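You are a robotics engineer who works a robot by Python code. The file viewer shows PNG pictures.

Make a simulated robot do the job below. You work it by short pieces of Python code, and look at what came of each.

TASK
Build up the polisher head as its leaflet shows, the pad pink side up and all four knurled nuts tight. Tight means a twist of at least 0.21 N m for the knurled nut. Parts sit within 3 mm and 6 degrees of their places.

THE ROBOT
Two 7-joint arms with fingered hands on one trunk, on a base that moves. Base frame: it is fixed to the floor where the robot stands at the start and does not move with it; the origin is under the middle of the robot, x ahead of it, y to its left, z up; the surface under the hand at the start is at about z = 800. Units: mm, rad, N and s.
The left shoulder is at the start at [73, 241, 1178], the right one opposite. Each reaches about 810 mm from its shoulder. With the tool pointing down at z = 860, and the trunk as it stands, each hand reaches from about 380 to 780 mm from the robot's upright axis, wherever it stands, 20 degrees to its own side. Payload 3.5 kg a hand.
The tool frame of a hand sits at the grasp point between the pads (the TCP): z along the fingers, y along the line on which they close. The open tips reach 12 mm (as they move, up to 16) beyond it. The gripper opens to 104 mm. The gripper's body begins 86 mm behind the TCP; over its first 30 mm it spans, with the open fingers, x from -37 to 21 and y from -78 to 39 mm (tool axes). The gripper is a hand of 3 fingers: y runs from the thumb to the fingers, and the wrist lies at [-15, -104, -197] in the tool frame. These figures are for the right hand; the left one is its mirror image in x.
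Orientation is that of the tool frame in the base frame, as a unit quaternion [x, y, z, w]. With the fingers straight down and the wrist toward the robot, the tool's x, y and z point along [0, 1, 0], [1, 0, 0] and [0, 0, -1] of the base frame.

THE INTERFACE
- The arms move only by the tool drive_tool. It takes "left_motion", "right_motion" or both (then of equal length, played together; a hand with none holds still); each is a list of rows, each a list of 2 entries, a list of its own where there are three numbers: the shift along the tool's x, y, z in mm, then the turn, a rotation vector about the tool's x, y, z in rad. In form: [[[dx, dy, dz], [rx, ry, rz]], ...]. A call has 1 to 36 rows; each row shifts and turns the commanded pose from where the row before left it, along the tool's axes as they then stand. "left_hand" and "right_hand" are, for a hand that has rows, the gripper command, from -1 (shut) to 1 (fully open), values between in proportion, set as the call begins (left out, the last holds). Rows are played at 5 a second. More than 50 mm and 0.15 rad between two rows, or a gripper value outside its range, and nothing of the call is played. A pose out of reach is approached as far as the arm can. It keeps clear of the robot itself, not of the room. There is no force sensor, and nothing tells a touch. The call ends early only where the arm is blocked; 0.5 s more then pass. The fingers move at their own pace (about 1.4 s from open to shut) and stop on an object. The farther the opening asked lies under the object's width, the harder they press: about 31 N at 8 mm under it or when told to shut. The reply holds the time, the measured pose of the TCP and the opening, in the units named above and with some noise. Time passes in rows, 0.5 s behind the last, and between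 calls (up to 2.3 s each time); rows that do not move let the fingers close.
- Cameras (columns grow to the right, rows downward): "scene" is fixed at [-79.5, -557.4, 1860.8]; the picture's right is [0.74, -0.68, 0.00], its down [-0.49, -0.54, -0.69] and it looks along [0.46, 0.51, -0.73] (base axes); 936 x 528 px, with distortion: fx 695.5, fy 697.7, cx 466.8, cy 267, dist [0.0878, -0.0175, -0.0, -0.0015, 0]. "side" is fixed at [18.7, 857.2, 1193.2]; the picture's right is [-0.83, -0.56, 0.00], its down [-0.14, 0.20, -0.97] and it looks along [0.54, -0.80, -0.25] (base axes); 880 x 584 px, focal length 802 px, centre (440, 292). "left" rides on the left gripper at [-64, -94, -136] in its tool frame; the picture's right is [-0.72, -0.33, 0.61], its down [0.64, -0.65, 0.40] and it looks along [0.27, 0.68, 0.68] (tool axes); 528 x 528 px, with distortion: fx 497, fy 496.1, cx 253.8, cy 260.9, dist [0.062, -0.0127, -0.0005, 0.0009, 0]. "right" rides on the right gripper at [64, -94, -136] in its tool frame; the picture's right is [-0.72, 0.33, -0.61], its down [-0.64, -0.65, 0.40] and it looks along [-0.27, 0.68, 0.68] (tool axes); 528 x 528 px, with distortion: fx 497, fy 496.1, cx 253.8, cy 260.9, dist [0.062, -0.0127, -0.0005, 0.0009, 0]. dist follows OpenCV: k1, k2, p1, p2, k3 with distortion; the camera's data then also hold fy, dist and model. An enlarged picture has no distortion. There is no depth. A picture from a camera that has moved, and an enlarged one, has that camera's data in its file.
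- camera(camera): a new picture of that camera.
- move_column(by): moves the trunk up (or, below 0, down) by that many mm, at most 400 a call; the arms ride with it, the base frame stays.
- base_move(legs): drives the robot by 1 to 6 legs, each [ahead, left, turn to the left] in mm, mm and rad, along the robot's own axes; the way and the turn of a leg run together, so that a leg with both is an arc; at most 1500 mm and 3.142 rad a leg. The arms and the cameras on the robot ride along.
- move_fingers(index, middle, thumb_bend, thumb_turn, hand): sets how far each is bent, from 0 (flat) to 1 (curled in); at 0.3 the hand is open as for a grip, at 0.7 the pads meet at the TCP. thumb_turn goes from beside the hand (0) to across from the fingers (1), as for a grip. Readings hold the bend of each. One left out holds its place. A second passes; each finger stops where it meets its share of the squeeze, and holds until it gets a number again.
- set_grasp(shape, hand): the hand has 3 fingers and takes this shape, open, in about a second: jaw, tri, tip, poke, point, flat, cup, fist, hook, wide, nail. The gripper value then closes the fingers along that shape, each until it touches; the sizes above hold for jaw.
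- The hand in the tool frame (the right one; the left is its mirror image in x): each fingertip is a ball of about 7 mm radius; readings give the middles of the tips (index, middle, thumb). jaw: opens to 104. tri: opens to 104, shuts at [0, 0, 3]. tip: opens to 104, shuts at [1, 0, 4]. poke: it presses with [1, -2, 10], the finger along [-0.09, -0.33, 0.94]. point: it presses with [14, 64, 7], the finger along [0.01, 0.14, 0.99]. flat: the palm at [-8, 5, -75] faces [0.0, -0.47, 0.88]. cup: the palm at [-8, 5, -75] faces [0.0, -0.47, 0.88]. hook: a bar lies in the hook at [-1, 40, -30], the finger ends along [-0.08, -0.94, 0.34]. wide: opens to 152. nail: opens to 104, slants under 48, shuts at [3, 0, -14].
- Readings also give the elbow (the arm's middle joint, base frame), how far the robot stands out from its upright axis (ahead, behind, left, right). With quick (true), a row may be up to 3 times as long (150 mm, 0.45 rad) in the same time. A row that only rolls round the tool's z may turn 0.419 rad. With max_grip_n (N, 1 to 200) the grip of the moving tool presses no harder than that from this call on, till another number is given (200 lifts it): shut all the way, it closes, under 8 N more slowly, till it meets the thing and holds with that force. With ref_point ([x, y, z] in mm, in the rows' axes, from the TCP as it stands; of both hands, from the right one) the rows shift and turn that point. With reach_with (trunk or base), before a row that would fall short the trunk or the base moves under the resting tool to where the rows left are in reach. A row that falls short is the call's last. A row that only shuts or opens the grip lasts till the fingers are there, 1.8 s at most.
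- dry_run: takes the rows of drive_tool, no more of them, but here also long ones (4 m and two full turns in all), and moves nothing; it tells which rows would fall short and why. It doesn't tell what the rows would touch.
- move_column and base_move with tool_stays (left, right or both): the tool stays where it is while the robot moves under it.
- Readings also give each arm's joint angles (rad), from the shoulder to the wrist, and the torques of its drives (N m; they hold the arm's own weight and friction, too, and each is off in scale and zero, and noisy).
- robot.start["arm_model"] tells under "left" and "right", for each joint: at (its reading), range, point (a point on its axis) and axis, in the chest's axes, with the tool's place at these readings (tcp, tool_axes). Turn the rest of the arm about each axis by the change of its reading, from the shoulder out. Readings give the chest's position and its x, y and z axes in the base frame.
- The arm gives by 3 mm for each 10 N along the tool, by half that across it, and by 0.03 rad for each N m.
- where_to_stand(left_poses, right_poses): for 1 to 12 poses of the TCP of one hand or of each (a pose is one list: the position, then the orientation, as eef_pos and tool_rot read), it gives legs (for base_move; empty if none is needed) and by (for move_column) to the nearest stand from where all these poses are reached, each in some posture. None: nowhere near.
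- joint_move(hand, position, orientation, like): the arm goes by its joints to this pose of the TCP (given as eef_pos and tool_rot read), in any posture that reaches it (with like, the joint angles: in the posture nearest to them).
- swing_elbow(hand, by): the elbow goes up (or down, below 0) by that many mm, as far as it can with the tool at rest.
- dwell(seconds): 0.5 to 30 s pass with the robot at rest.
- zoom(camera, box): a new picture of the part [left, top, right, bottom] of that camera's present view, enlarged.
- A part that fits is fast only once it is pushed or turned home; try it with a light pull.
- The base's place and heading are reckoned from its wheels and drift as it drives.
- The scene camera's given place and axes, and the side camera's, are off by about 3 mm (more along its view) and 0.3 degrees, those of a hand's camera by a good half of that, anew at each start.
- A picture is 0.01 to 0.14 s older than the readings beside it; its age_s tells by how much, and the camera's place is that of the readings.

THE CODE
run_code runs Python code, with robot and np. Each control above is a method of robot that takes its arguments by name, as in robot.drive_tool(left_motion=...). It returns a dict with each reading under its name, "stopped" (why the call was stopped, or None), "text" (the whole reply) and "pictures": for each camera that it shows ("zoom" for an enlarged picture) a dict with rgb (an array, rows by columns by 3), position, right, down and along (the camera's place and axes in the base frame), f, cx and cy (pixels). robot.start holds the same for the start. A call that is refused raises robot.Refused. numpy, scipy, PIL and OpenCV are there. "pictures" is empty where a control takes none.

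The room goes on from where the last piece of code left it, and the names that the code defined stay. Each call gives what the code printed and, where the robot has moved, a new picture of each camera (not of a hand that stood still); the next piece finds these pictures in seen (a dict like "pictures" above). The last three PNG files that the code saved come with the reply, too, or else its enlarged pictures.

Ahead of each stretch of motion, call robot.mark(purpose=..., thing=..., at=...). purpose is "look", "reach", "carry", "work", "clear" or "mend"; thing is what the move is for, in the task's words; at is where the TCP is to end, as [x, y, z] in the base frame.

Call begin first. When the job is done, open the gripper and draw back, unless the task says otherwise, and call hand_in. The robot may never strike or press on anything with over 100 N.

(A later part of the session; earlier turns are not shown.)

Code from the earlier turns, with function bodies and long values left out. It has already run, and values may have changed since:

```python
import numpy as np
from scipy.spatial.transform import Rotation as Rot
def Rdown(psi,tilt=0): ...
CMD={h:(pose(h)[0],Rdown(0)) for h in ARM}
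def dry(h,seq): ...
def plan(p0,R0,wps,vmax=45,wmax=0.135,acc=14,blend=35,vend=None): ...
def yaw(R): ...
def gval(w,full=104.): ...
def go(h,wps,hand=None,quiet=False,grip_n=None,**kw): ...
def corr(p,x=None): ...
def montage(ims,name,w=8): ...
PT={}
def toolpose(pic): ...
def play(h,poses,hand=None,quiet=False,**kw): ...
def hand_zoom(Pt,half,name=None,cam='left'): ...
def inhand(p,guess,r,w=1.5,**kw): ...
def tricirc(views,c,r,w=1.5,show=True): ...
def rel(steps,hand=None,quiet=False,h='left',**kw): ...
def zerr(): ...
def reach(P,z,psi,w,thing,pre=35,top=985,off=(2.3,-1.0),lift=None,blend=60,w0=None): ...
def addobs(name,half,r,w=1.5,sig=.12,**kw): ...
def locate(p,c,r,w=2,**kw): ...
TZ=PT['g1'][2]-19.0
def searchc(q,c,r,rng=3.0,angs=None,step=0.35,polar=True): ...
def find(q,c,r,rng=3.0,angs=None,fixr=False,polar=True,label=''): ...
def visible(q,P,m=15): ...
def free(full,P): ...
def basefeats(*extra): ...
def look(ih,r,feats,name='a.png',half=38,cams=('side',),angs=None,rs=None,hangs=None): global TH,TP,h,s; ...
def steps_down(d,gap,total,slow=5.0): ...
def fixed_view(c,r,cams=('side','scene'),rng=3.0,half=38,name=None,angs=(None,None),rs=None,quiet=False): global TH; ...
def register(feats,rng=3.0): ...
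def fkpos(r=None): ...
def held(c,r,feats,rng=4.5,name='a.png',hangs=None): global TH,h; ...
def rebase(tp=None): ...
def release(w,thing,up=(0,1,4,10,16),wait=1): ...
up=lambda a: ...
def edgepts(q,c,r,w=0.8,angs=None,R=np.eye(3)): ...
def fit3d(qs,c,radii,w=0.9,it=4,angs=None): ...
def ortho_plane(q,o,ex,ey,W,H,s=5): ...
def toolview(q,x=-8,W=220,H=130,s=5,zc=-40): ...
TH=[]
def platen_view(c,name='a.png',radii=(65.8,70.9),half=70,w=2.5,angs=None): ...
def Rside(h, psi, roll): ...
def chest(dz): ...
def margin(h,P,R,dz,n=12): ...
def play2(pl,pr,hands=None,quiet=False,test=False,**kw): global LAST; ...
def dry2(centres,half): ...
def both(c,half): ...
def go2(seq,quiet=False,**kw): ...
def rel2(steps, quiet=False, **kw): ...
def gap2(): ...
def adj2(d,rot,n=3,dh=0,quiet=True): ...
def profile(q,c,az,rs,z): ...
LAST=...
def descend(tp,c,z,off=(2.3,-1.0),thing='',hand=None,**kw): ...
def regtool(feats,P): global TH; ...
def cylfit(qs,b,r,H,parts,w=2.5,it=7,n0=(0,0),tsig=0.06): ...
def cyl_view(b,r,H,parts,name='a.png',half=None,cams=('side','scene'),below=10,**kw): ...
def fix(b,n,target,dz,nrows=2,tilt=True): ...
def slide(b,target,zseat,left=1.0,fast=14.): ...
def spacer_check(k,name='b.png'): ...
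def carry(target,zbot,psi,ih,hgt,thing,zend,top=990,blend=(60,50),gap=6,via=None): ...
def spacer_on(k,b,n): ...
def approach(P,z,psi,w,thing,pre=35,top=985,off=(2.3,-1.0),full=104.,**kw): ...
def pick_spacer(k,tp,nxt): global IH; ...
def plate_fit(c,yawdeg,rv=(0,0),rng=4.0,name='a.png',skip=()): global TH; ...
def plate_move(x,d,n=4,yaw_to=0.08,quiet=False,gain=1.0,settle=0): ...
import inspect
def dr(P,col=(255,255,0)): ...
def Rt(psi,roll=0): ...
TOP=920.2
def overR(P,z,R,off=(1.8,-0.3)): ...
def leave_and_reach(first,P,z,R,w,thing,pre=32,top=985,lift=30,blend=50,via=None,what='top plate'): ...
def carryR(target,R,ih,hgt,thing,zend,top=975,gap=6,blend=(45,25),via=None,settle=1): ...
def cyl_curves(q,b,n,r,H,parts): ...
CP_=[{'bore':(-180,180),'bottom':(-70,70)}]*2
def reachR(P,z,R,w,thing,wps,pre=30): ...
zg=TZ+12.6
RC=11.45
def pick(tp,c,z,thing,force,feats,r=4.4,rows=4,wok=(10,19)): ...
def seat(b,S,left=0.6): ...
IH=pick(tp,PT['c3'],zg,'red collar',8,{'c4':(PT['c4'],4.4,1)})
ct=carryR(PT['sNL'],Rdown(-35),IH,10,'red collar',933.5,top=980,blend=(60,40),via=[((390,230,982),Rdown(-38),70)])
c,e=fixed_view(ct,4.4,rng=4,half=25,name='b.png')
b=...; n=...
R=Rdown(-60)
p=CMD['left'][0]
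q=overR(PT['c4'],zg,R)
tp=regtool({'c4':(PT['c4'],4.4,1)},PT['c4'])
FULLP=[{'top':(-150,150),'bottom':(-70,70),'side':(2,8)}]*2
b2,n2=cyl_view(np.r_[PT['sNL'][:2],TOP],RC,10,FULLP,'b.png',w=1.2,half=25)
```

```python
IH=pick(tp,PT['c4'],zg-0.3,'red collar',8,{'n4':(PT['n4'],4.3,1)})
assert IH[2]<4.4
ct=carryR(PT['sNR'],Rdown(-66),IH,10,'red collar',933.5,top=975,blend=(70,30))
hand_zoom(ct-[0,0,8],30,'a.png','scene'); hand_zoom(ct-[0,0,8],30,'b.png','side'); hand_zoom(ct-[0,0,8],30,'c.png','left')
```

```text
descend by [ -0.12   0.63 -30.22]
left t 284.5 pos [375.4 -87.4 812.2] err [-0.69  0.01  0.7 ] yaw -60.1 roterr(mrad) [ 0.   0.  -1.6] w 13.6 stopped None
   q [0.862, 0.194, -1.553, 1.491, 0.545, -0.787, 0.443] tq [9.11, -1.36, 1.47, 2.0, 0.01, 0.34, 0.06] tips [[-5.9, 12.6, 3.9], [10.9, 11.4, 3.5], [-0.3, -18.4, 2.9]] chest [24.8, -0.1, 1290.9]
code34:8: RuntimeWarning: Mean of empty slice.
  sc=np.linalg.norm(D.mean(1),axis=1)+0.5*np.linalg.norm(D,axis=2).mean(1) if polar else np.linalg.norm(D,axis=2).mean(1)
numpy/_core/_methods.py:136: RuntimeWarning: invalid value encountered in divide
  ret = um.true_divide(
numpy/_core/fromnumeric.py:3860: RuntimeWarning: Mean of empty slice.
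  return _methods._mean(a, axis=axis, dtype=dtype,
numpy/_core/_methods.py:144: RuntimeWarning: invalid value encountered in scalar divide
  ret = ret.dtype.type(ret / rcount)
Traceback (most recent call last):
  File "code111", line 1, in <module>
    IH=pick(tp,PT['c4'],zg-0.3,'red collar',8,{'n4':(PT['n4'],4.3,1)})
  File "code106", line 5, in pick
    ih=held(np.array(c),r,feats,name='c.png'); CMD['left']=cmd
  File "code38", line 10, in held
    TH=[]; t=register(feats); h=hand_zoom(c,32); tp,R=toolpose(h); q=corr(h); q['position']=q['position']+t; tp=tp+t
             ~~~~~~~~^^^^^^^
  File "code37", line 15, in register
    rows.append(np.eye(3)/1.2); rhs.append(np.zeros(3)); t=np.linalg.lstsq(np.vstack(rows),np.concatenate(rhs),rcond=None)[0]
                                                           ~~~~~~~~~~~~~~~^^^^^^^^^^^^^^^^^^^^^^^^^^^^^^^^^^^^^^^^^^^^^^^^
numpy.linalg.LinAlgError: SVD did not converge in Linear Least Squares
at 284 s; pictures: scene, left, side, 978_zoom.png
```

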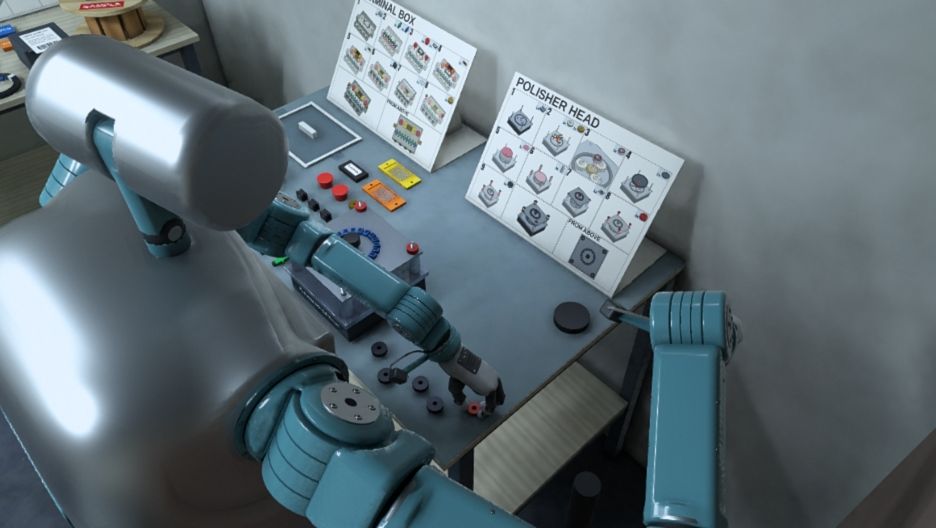

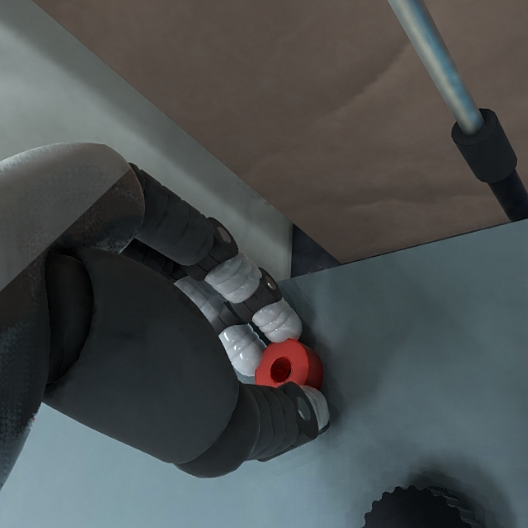

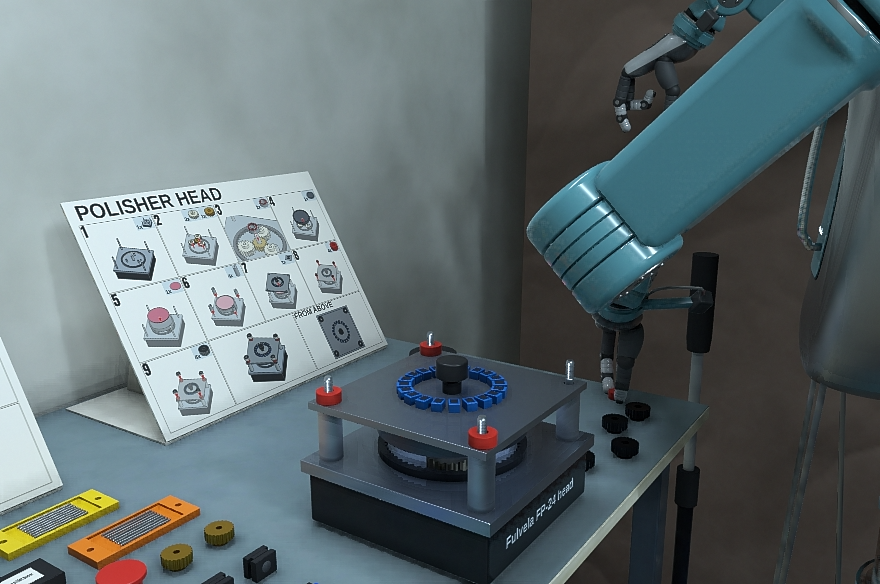

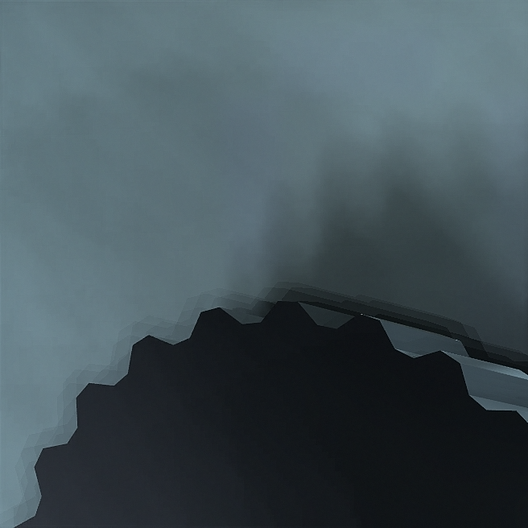

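```python
cmd=CMD['left']; IH=held(PT['c4'],4.4,{},name=None) if False else None
TH=[]; h=hand_zoom(PT['c4'],32); tpp,Rr=toolpose(h); qq=corr(h); zc=tpp[2]-(812.2-809.28)
cc,rr,res=find(qq,np.r_[PT['c4'][:2],zc],4.4,4.5,label='held'); IH=Rr.T@(cc-tpp); print(IH,rr,res)
assert abs(IH[0]-1.8)<3 and abs(IH[1])<3
ct=carryR(PT['sNR'],Rdown(-66),IH,10,'red collar',933.5,top=975,blend=(70,30))
hand_zoom(ct-[0,0,8],30,'a.png','scene'); hand_zoom(ct-[0,0,8],30,'b.png','side'); hand_zoom(ct-[0,0,8],30,'c.png','left')
```

```text
[ 0.67 -1.36  2.92] 4.46336364415225 0.02616130865376868
left t 287.9 pos [317.7 191.4 961.4] err [-1.32  0.77 -0.88] yaw -65.8 roterr(mrad) [0.  0.  4.1] w 12.7 stopped None
   q [1.021, 1.274, -1.429, 2.332, 1.178, -0.728, -0.086] tq [6.55, 2.77, 2.39, 1.28, 0.1, 0.69, 0.14] tips [[-7.7, 13.8, 3.1], [10.9, 11.4, 3.5], [1.5, -16.4, 3.0]] chest [23.3, 0.1, 1292.0]
at 288 s; pictures: scene, left, side, a.png, b.png, c.png
```

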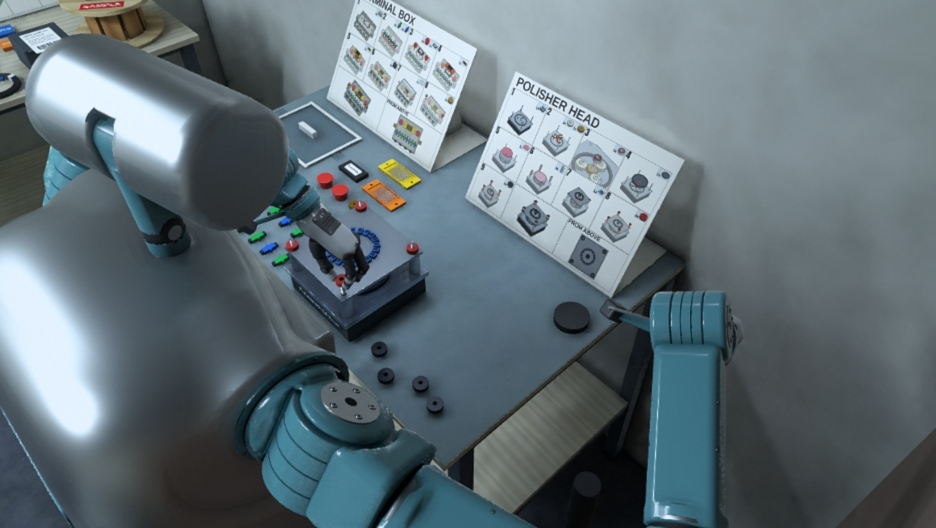

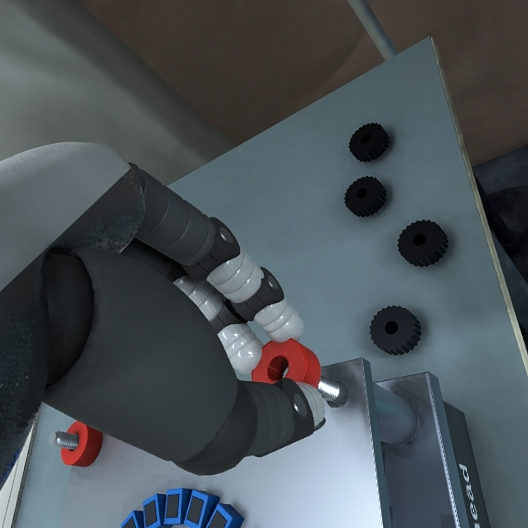

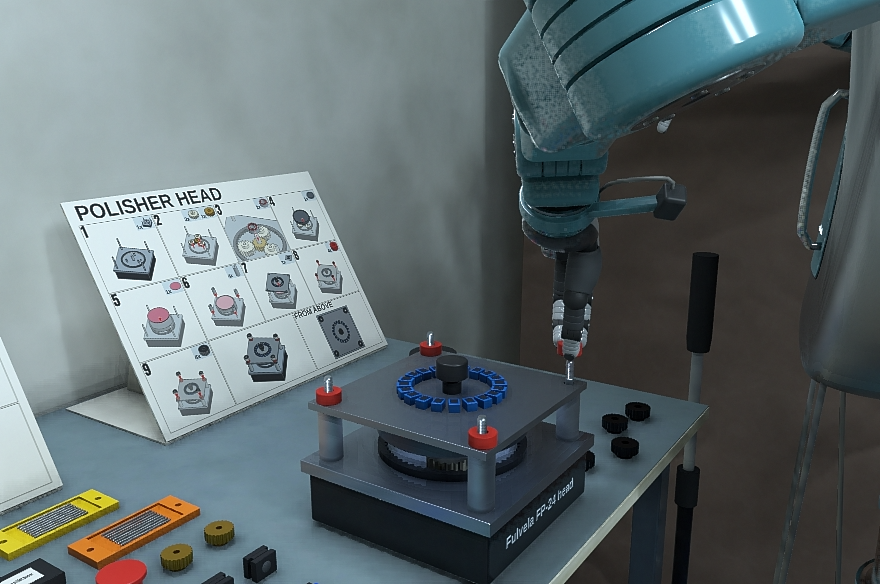

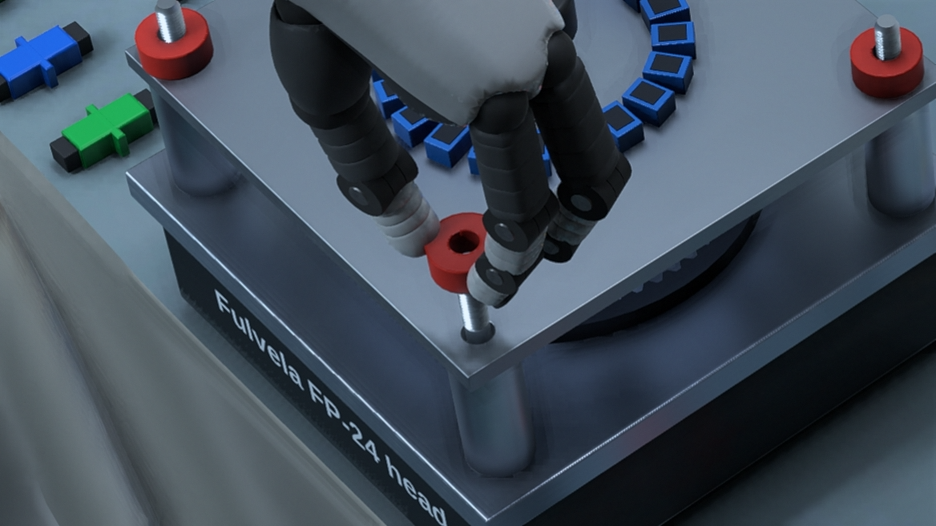

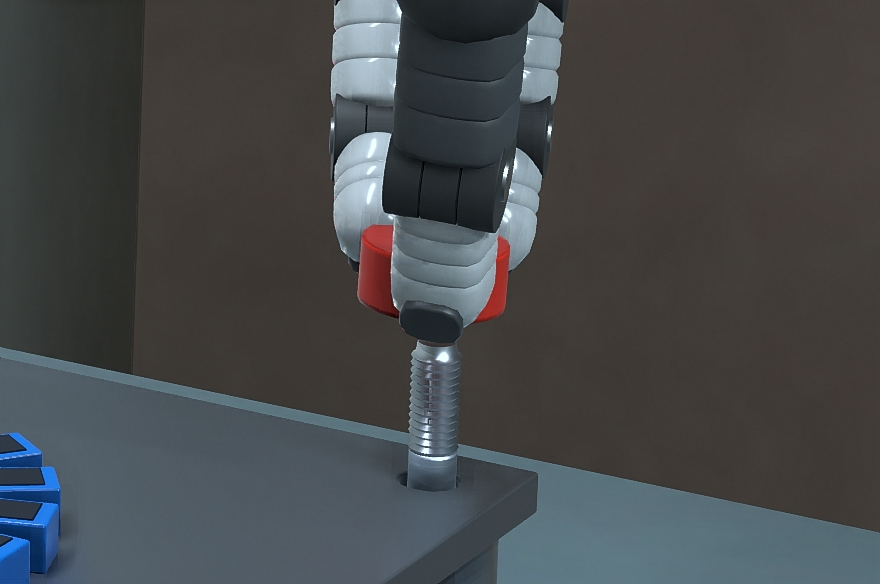

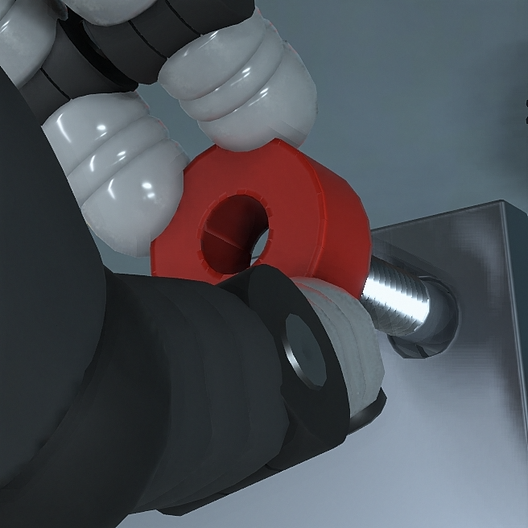

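```python
b,n=cyl_view(ct-[0.5,0,11],RC,10,[{'side':(1,9),'bottom':(-88,-35),'top':(-130,-40)},{'bore':(-180,180),'bottom':(-80,0),'top':(-80,0)}],'a.png',w=2.0,half=22); print(b-PT['sNR'])
b,n=cyl_view(b,RC,10,[{'side':(1,9),'bottom':(-88,-35),'top':(-130,-40)},{'bore':(-180,180),'bottom':(-80,0),'top':(-80,0)}],'a.png',w=.8,half=22); print(b-PT['sNR'])
```

```text
bottom [320.39 192.34 949.59] tilt deg [-1.  -0.9] res 0.05
[1.31 0.19 6.23]
bottom [320.32 192.44 949.72] tilt deg [-0.5 -1.3] res 0.05
[1.23 0.29 6.37]
at 288 s; pictures: a.png
```

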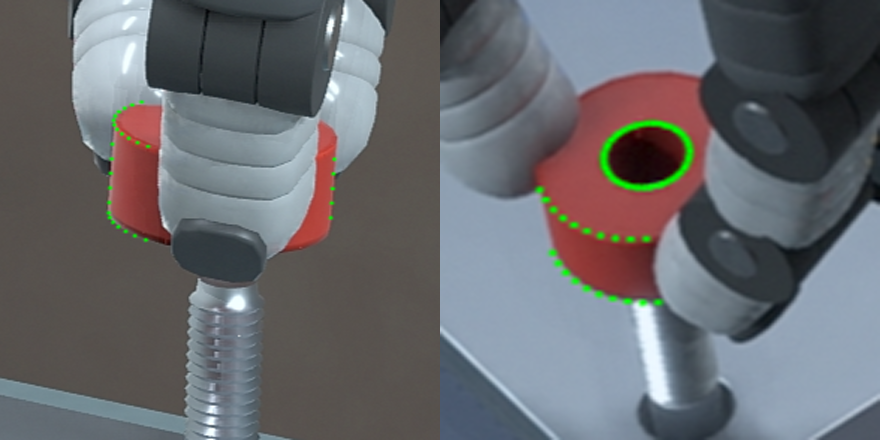

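```python
ONP=[{'side':(1,9),'bottom':(-88,-35),'top':(-130,-40)},{'bottom':(-80,0),'top':(-80,0)}]
seat(b,PT['sNR'])
hand_zoom(PT['n1']+[0,-30,-8],45,'a.png','left'); hand_zoom(PT['n3']+[0,10,-8],45,'b.png','side')
```

```text
left t 289.7 pos [317.  190.3 932.9] err [-0.79 -0.04 -0.45] yaw -66.2 roterr(mrad) [ 0.   0.  -4.1] w 12.8 stopped None
   q [0.96, 1.239, -1.457, 2.274, 1.114, -0.672, -0.103] tq [5.22, 2.55, 1.55, 1.06, 0.01, 0.51, 0.08] tips [[-7.7, 13.8, 3.1], [10.9, 11.4, 3.5], [1.5, -16.4, 3.0]] chest [23.1, 0.1, 1292.1]
bottom [319.24 192.51 920.58] tilt deg [-0.7 -3.3] res 0.07
rest [0.15 0.36 0.38]
at 290 s; pictures: scene, left, side, c.png, a.png, b.png
```

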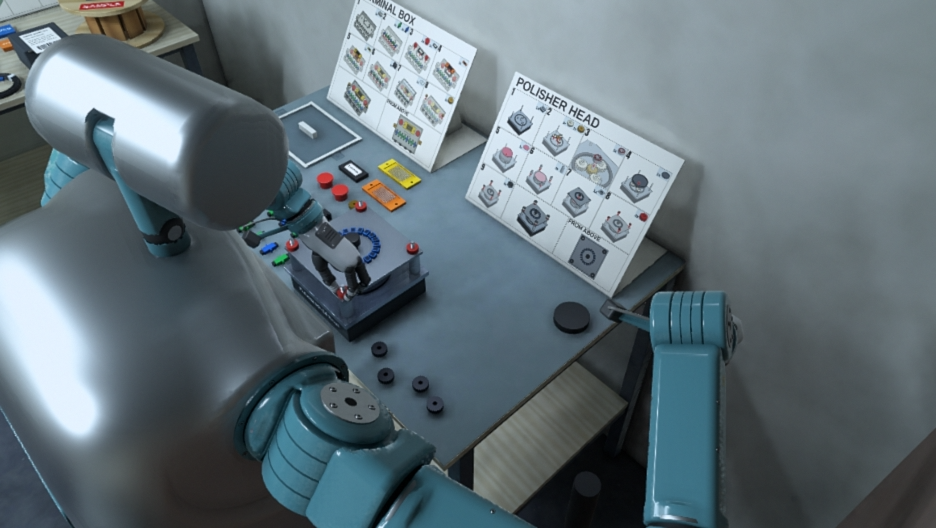

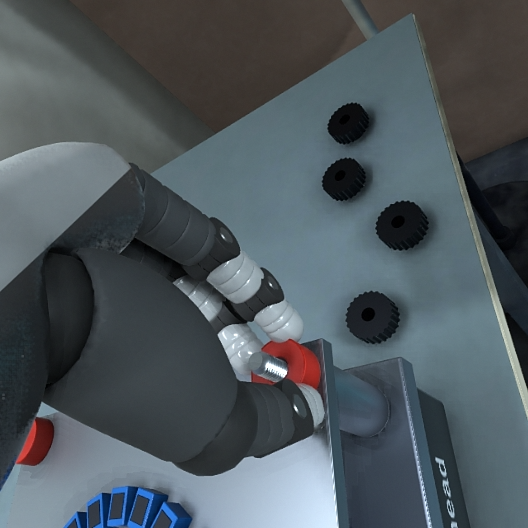

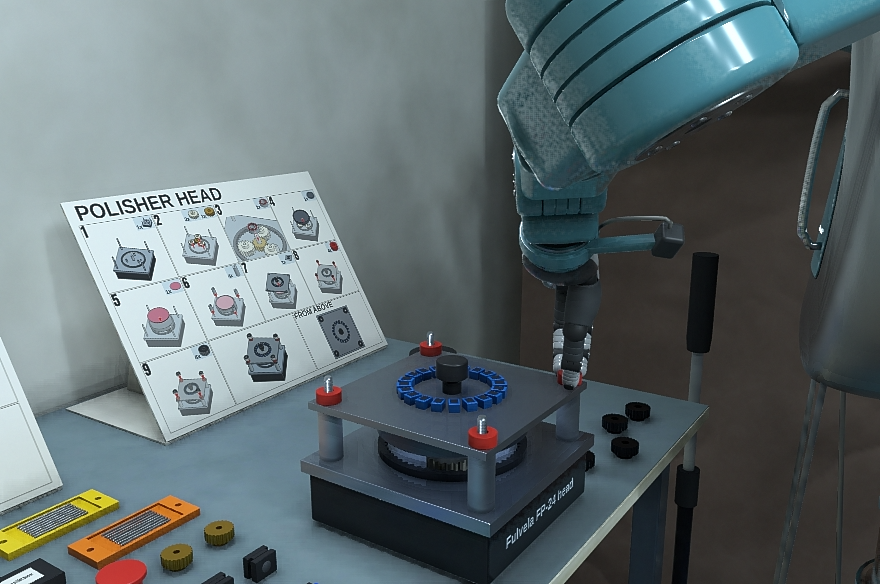

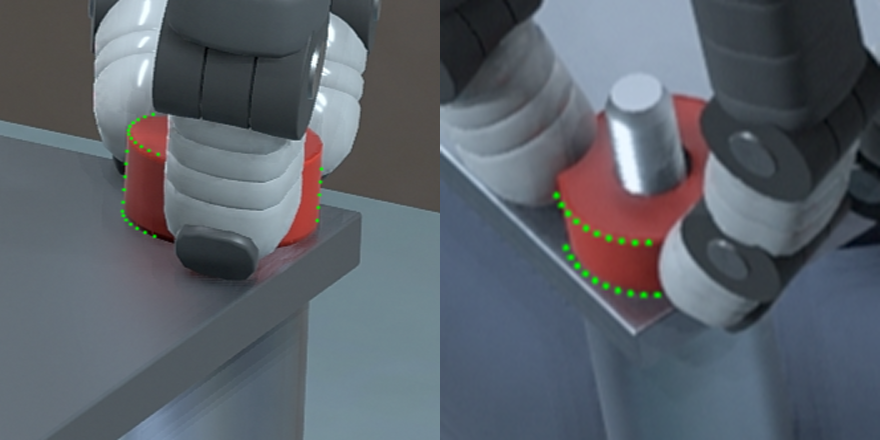

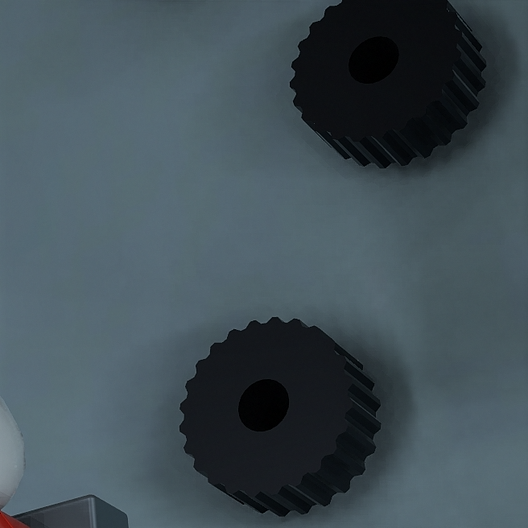

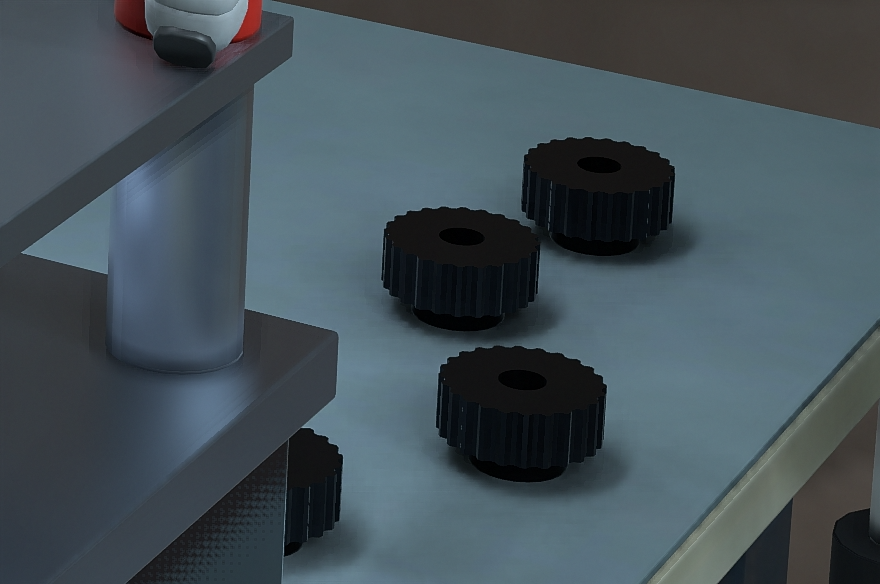

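```python
def turnseq(S,psi0,psis,z=952):
    p,R=CMD['left']; seq=[(p+[0,0,35],R),(np.r_[S[:2],975],Rdown(psi0)),(np.r_[S[:2],z],Rdown(psi0))]
    return seq+[(np.r_[S[:2],z],Rdown(x)) for x in psis]
for k,ps0 in (('sFR',0),('sFL',0),('sNL',-40),('sNR',-66)):
    for name,psis in (('cw',list(range(ps0-20,-340,-20))),('ccw',list(range(ps0+20,200,20)))):
        t=dry('left',turnseq(PT[k],ps0,psis))['text']; print(k,name,psis[0],'::',t[:700].split('clock')[0].replace('\n',' | '))
r1=robot.camera(camera='side'); r2=robot.camera(camera='side'); print([k for k in r1], r1.get('left_joint torques'), r2.get('left_joint torques'))
```

```text
sFR cw -20 :: left hand would fall short: row 14, 15, 16, 17, 18, 19 (row 14: joint 7 at its end (1 is at the shoulder); short by 1.0 mm and 0.087 rad; another posture of the arm reaches the last pose; with reach_with the robot looks for a place from which the rows are in reach) | left fingertips at the last pose, as now bent (base frame): [[494.0, 195.0, 947.0], [481.0, 209.0, 947.0], [466.0, 182.0, 948.0]]
sFR ccw 20 :: left hand would fall short: row 10, 11, 12 (row 10: joint 6, 7 at its end (1 is at the shoulder); short by 1.0 mm and 0.314 rad; another posture of the arm reaches the last pose; with reach_with the robot looks for a place from which the rows are in reach) | left fingertips at the last pose, as now bent (base frame): [[466.0, 200.0, 947.0], [467.0, 182.0, 947.0], [496.0, 191.0, 948.0]]
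sFL cw -20 :: left hand would fall short: row 13, 14, 15, 16, 17, 18, 19 (row 13: joint 7 at its end (1 is at the shoulder); short by 1.0 mm and 0.227 rad; another posture of the arm reaches the last pose; with reach_with the robot looks for a place from which the rows are in reach) | left fingertips at the last pose, as now bent (base frame): [[494.0, 355.0, 947.0], [481.0, 369.0, 947.0], [465.0, 342.0, 948.0]]
sFL ccw 20 :: every row is in reach | left fingertips at the last pose, as now bent (base frame): [[466.0, 359.0, 947.0], [467.0, 341.0, 947.0], [496.0, 351.0, 948.0]]
sNL cw -60 :: left hand would fall short: row 14, 15, 16, 17 (row 14: joint 3, 7 at its end (1 is at the shoulder); short by 2.0 mm and 0.244 rad; another posture of the arm reaches the last pose; with reach_with the robot looks for a place from which the rows are in reach) | left fingertips at the last pose, as now bent (base frame): [[333.0, 355.0, 947.0], [321.0, 368.0, 947.0], [305.0, 342.0, 948.0]]
sNL ccw -20 :: left hand would fall short: row 11, 12, 13, 14 (row 11: joint 6, 7 at its end (1 is at the shoulder); short by 1.0 mm and 0.244 rad; another posture of the arm reaches the last pose; with reach_with the robot looks for a place from which the rows are in reach) | left fingertips at the last pose, as now bent (base frame): [[306.0, 359.0, 947.0], [307.0, 341.0, 947.0], [336.0, 351.0, 948.0]]
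sNR cw -86 :: left hand would fall short: row 15, 16 (row 15: joint 3, 7 at its end (1 is at the shoulder); short by 1.0 mm and 0.122 rad; another posture of the arm reaches the last pose; with reach_with the robot looks for a place from which the rows are in reach) | left fingertips at the last pose, as now bent (base frame): [[334.0, 194.0, 947.0], [323.0, 208.0, 947.0], [305.0, 184.0, 948.0]]
sNR ccw -46 :: left hand would fall short: row 6, 7, 8, 9, 10, 11, 12, 13, 14, 15, 16 (row 6: joint 4 at its end (1 is at the shoulder); short by 1.0 mm and 0.332 rad; another posture of the arm reaches the last pose; with reach_with the robot looks for a place from which the rows are in reach) | left fingertips at the last pose, as now bent (base frame): [[305.0, 196.0, 947.0], [310.0, 179.0, 947.0], [336.0, 196.0, 948.0]]
['stopped', 'text', 'taken', 'pictures'] None None
at 290 s; pictures: scene, side
```

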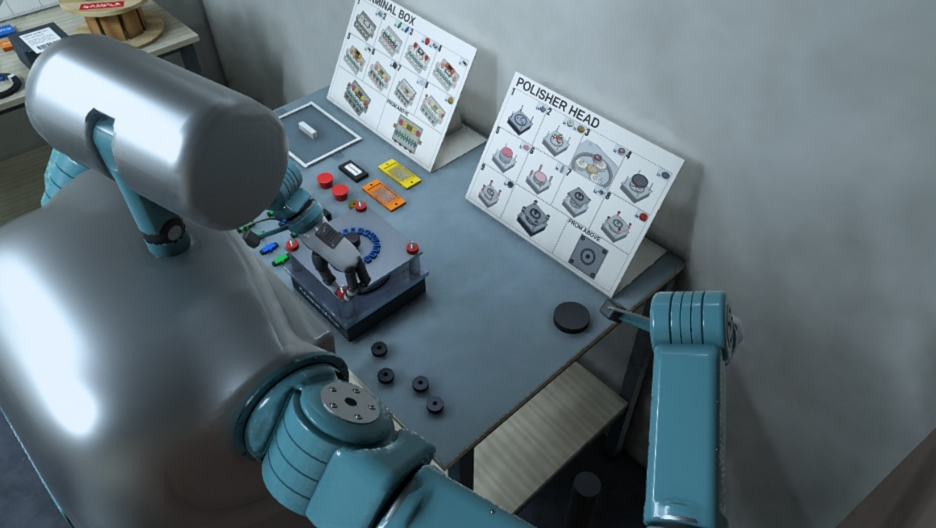

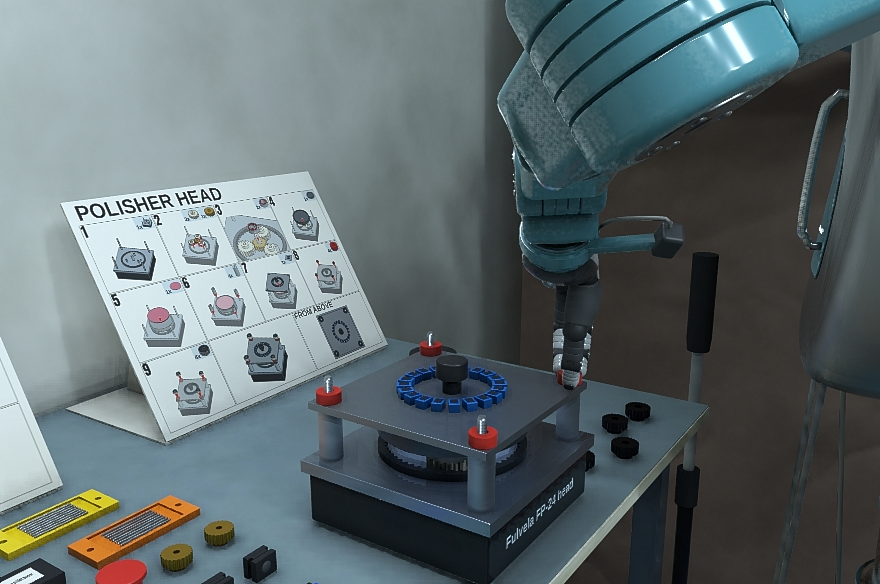

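```python
def hand_spheres(w=42):
    t=w/2+7; S=[]
    def chain(pts):
        for (a,ra),(b,rb) in zip(pts[:-1],pts[1:]):
            for s in np.linspace(0,1,4): S.append((*(np.array(a)*(1-s)+np.array(b)*s),ra*(1-s)+rb*s))
    chain([((-6,t,4),8.5),((-6,t+16,-14),10),((-8,t+24,-40),10),((-9,38,-85),12)])
    chain([((11,t,4),8.5),((13,t+16,-14),10),((15,t+24,-40),10),((18,38,-85),12)])
    chain([((0,-t,3),9),((0,-t-11,-20),11),((2,-t-18,-55),15),((4,-40,-88),18)])
    for x in (-11,8,27):
        for y,z in ((29,-96),(5,-100),(-20,-104),(-45,-106),(-68,-106)): S.append((x,y,z,10))
    chain([((12,-55,-135),38),((15,-104,-197),48)]); S.append((-64,-94,-136,24))
    return np.array(S)
def boxd(P,lo,hi): return np.linalg.norm(np.maximum(np.maximum(np.array(lo)-P,P-np.array(hi)),0),axis=1)
def cyld(P,c,r,z0,z1): return np.hypot(np.maximum(np.linalg.norm(P[:,:2]-np.array(c[:2]),axis=1)-r,0),np.maximum(np.maximum(z0-P[:,2],P[:,2]-z1),0))
NUTS_ON=[]; NUTS_TAB=['n1','n2','n3','n4']
def clearance(poses,w=42,skip=(),load=0):
    S=hand_spheres(w); best={}
    if load: S=np.vstack([S,[[2,0,4,15.5]]])
    dense=[]
    for a,b_ in zip(poses[:-1],poses[1:]):
        for s in np.linspace(0,1,5): dense.append((a[0]*(1-s)+b_[0]*s,a[1]@Rot.from_rotvec(s*Rot.from_matrix(a[1].T@b_[1]).as_rotvec()).as_matrix()))
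    for p,R in dense:
        P=p+S[:,:3]@R.T; D={'top':boxd(P,(307,179.7,865),(492.5,365,920.2)),'base':boxd(P,(299.7,172.7,799),(498.5,372,865.2)),'knob':cyld(P,(399.5,272.3),15,920,950.5),'ring':cyld(P,(399.5,272.3),52,920,930)}
        for k in ('sFL','sFR','sNR','sNL'): D[k]=cyld(P,PT[k],15,920,947) if k in NUTS_ON else np.minimum(cyld(P,PT[k],4,920,943.4),cyld(P,PT[k],11.5,920,930.2))
        for k in NUTS_TAB: D[k]=cyld(P,PT[k],15,799,815.3)
        for k,d in D.items():
            if k in skip: continue
            m=(d-S[:,3]).min()
            if m<best.get(k,(1e9,))[0]: best[k]=(round(float(m),1),p.round().tolist())
    return sorted(best.items(),key=lambda kv:kv[1][0])[:4]
zn=TZ+14.0; R=Rdown(0); q=overR(PT['n1'],zn,R); p=CMD['left'][0]+[0,0,31]
wps=[((p[0]+14,p[1]-45,968),Rdown(-58),25),((338,95,915),Rdown(-25),40),((q[0],q[1]-3,870),Rdown(-3),20),(q+[0,0,28],R)]
P=plan(p,CMD['left'][1],wps,vend=7); print(len(P),clearance([(p,CMD['left'][1])]+P+[(q,R)],skip=('n1',)))
print(dry('left',[(p,CMD['left'][1])]+P+[(q,R)])['text'][:300])
```

```text
13 [('sNR', (10.7, [325.0, 166.0, 966.0])), ('top', (20.1, [334.0, 123.0, 820.0])), ('base', (23.6, [334.0, 123.0, 813.0])), ('n2', (28.5, [334.0, 123.0, 813.0]))]
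every row is in reach
left fingertips at the last pose, as now bent (base frame): [[347.0, 116.0, 808.0], [346.0, 134.0, 808.0], [317.0, 124.0, 809.0]]
at 290 s; pictures: scene, side
```

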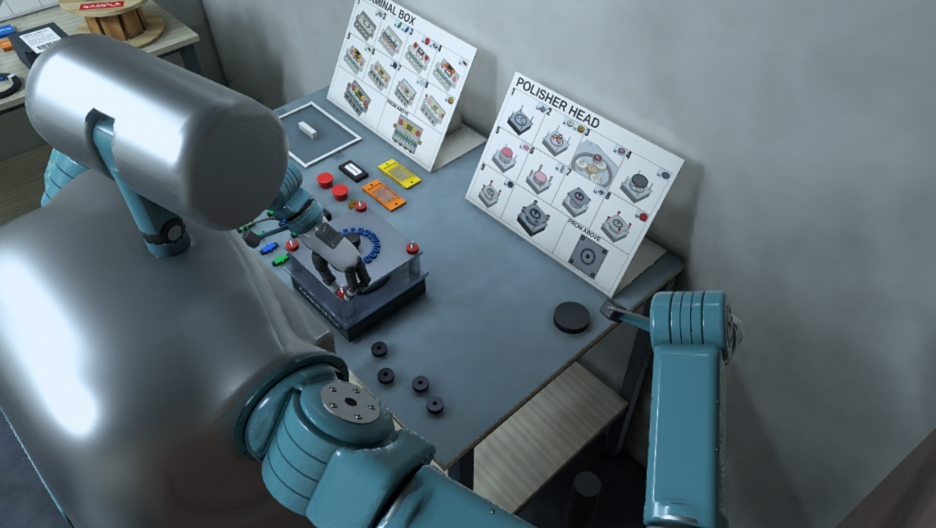

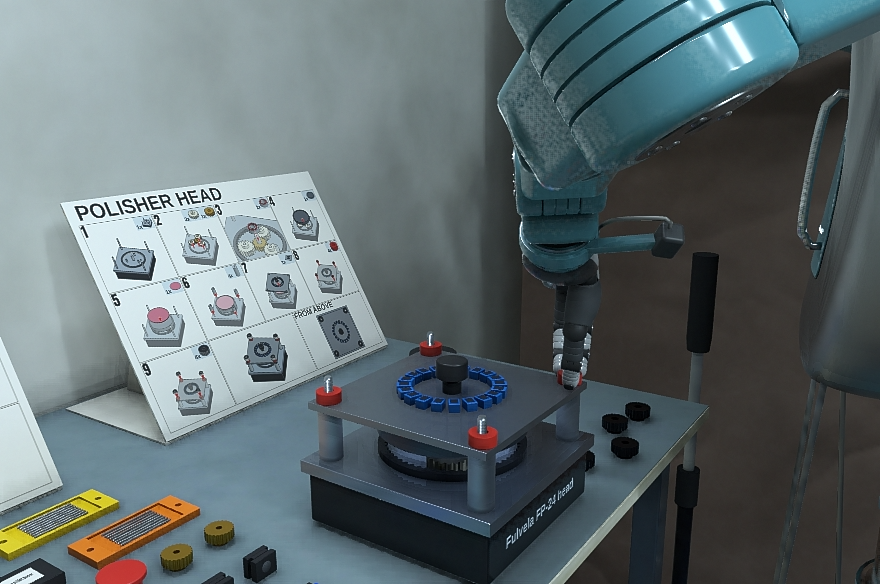

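```python
release(34,'red collar',up=(0.5,3,9,13,11),wait=1); assert LAST['stopped'] is None
p=CMD['left'][0]
wps=[((p[0]+14,p[1]-45,972),Rdown(-58),25),((338,95,918),Rdown(-25),40),((q[0],q[1]-3,870),Rdown(-3),20),(q+[0,0,28],R)]
robot.mark(purpose='reach',thing='knurled nut',at=q.tolist()); go('left',wps,hand=gval(42),vend=7)
tp=regtool({'n1':(PT['n1'],4.3,1),'n2':(PT['n2'],4.3,1)},PT['n1']); print(tp,tp-CMD['left'][0]); montage(TH,'a.png',4)
b2,n2=cyl_view(np.r_[PT['sNR'][:2],TOP],RC,10,FULLP,'b.png',w=1.2,half=25); print(b2-np.r_[PT['sNR'][:2],TOP])
```

```text
left t 295.4 pos [333.9 122.1 839. ] err [-0.03 -0.46 -2.2 ] yaw 0.0 roterr(mrad) [0. 0. 0.] w 38.7 stopped None
   q [0.532, 0.681, -1.379, 2.145, -0.061, -1.447, 1.428] tq [6.28, 1.81, 1.51, 3.27, -0.61, 0.33, 0.04] tips [[-6.1, 28.4, 3.9], [10.8, 28.0, 3.2], [-0.2, -28.7, 2.3]] chest [25.9, 0.4, 1289.3]
register [ 1.06 -0.59  0.25] [('n1', 0.04, 0.07), ('n2', 0.11, 0.07)]
[334.39 122.82 839.31] [ 0.46  0.26 -1.89]
bottom [319.38 192.34 920.59] tilt deg [-0.1  0.1] res 0.05
[0.29 0.19 0.39]
at 295 s; pictures: scene, left, side, a.png, b.png
```

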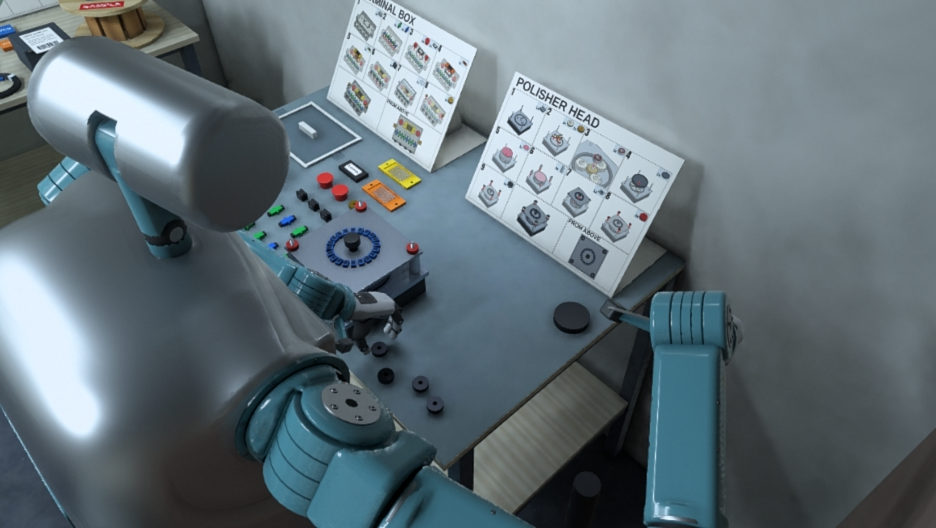

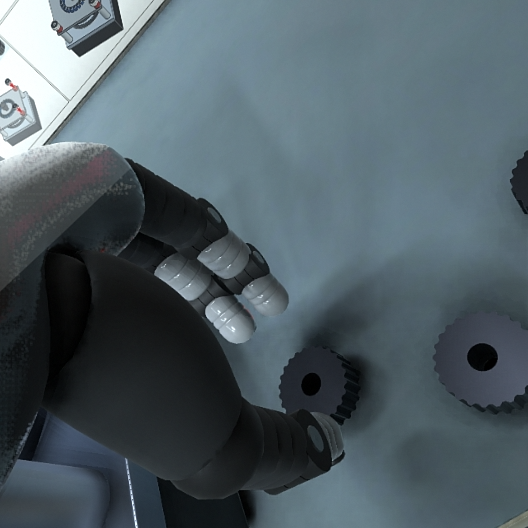

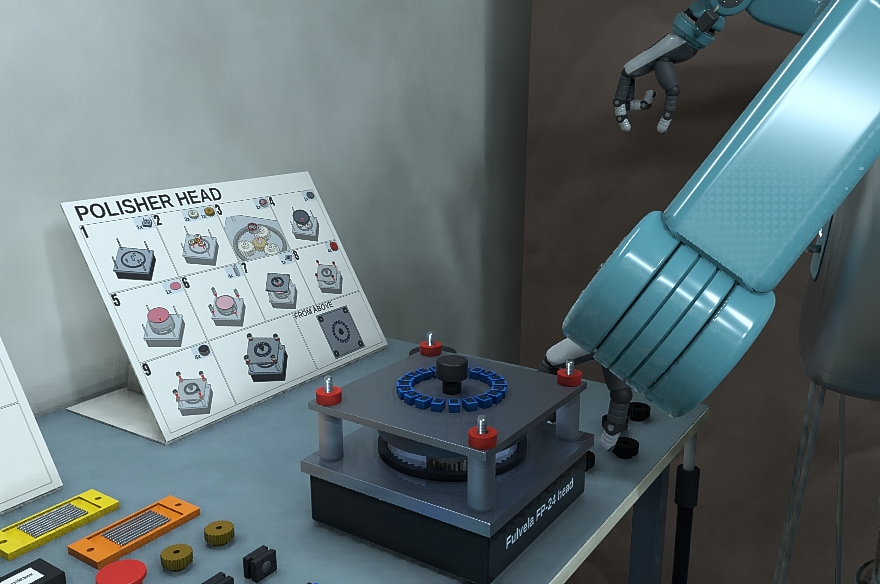

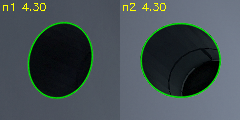

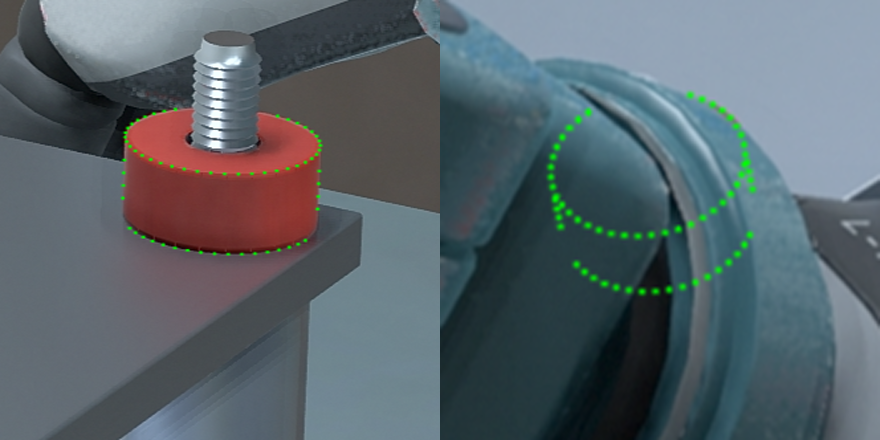

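```python
IH=pick(tp,PT['n1'],TZ+13.3,'knurled nut',10,{'n2':(PT['n2'],4.3,1)},r=4.3,wok=(17,28))
NUTS_TAB.remove('n1')
def carryW(target,R,ih,hgt,thing,zend,wps,gap=5,settle=1):
    ctop=np.array([target[0],target[1],target[2]+gap+hgt]); q=ctop-R@ih
    wps=wps+[((q[0],q[1],q[2]+12),R,14),(q,R)]; P=plan(*CMD['left'],wps,vend=6,acc=12)
    cl=clearance([CMD['left']]+P,w=22,load=1); print(len(P),cl)
    d=dry('left',P)
    if 'short' in d['text']: print(d['text']); raise RuntimeError('short')
    assert cl[0][1][0]>1 and cl[1][1][0]>8
    robot.mark(purpose='carry',thing=thing,at=[q[0],q[1],zend]); play('left',P+[P[-1]]*settle); return ctop
p=CMD['left'][0]
ct=carryW(PT['sFR'],Rdown(0),IH,16,'knurled nut',945,[((p[0],p[1],870),Rdown(0),30),((420,128,975),Rdown(0),40)])
hand_zoom(ct-[0,0,12],30,'a.png','scene'); hand_zoom(ct-[0,0,12],30,'b.png','side')
```

```text
descend by [ -0.46  -0.26 -26.81]
left t 298.3 pos [334.  123.5 812.7] err [0.07 0.94 0.2 ] yaw -0.1 roterr(mrad) [ 0.   0.  -1.4] w 18.4 stopped None
   q [0.515, 0.667, -1.412, 2.053, -0.103, -1.368, 1.464] tq [6.73, 1.19, 1.43, 3.2, -0.61, 0.2, 0.08] tips [[-5.2, 15.7, 3.7], [11.3, 17.0, 2.7], [1.5, -19.0, 3.0]] chest [25.3, -0.1, 1292.1]
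register [0.74 0.75 0.41] [('n2', 0.09, 0.1)]
held [334.07 125.81 815.25] 4.41 0.03 tool [333.3  123.66 813.33] err [-0.63  1.11  0.83] inhand [ 2.15  0.76 -1.92]
12 [('sFR', (-0.5, [478.0, 190.0, 962.0])), ('top', (20.1, [334.0, 123.0, 812.0])), ('sNR', (21.4, [334.0, 123.0, 815.0])), ('base', (23.6, [334.0, 123.0, 812.0]))]
Traceback (most recent call last):
  File "code118", line 12, in <module>
    ct=carryW(PT['sFR'],Rdown(0),IH,16,'knurled nut',945,[((p[0],p[1],870),Rdown(0),30),((420,128,975),Rdown(0),40)])
  File "code118", line 9, in carryW
    assert cl[0][1][0]>1 and cl[1][1][0]>8
           ^^^^^^^^^^^^^^^^^^^^^^^^^^^^^^^
AssertionError
at 298 s; pictures: scene, left, side, c.png
```

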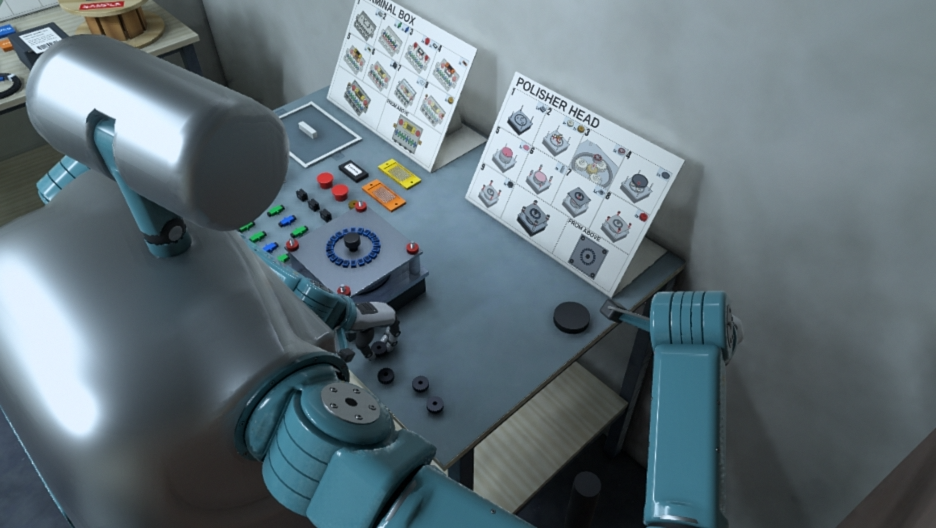

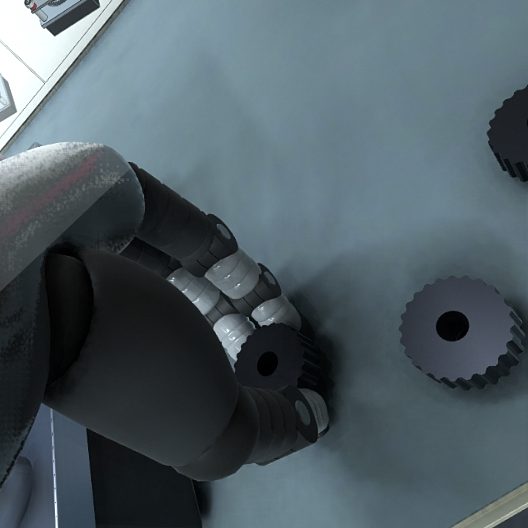

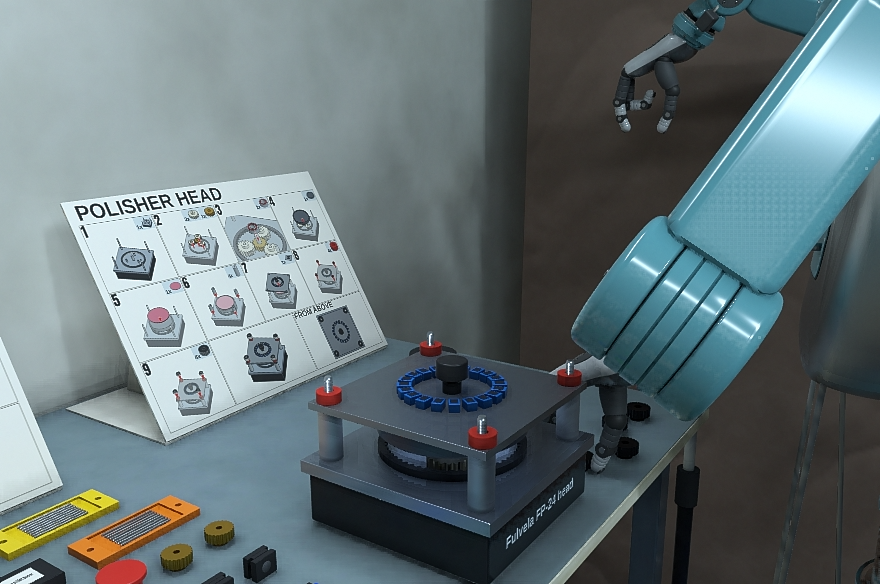

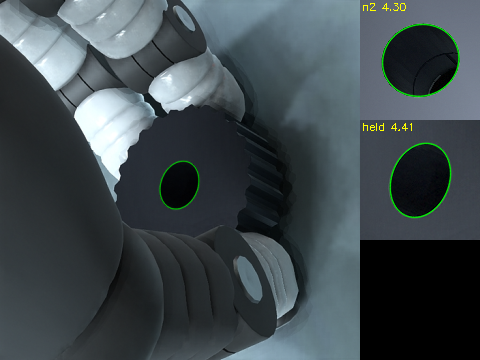

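```python
src=inspect.getsource(clearance).replace('[[2,0,4,15.5]]','[[2,0,-1.3,15.5],[2,0,6,8.3]]'); exec(src)
ct=carryW(PT['sFR'],Rdown(0),IH,16,'knurled nut',945,[((p[0],p[1],870),Rdown(0),30),((420,128,977),Rdown(0),40)])
hand_zoom(ct-[0,0,12],30,'a.png','scene'); hand_zoom(ct-[0,0,12],30,'b.png','side')
```

```text
12 [('sFR', (4.7, [478.0, 190.0, 962.0])), ('top', (20.1, [334.0, 123.0, 812.0])), ('sNR', (21.4, [334.0, 123.0, 815.0])), ('base', (23.6, [334.0, 123.0, 812.0]))]
left t 301.1 pos [477.6 191.7 963.6] err [-0.81  1.48  1.16] yaw -0.1 roterr(mrad) [ 0.   0.  -1.4] w 16.4 stopped None
   q [0.857, 0.794, -1.063, 2.037, 0.494, -1.393, 1.077] tq [10.24, 1.75, 2.93, 1.69, -0.69, 0.47, 0.13] tips [[-5.8, 16.3, 4.6], [11.6, 17.2, 3.9], [1.0, -17.5, 2.3]] chest [25.7, 1.5, 1289.3]
at 301 s; pictures: scene, left, side, a.png, b.png
```

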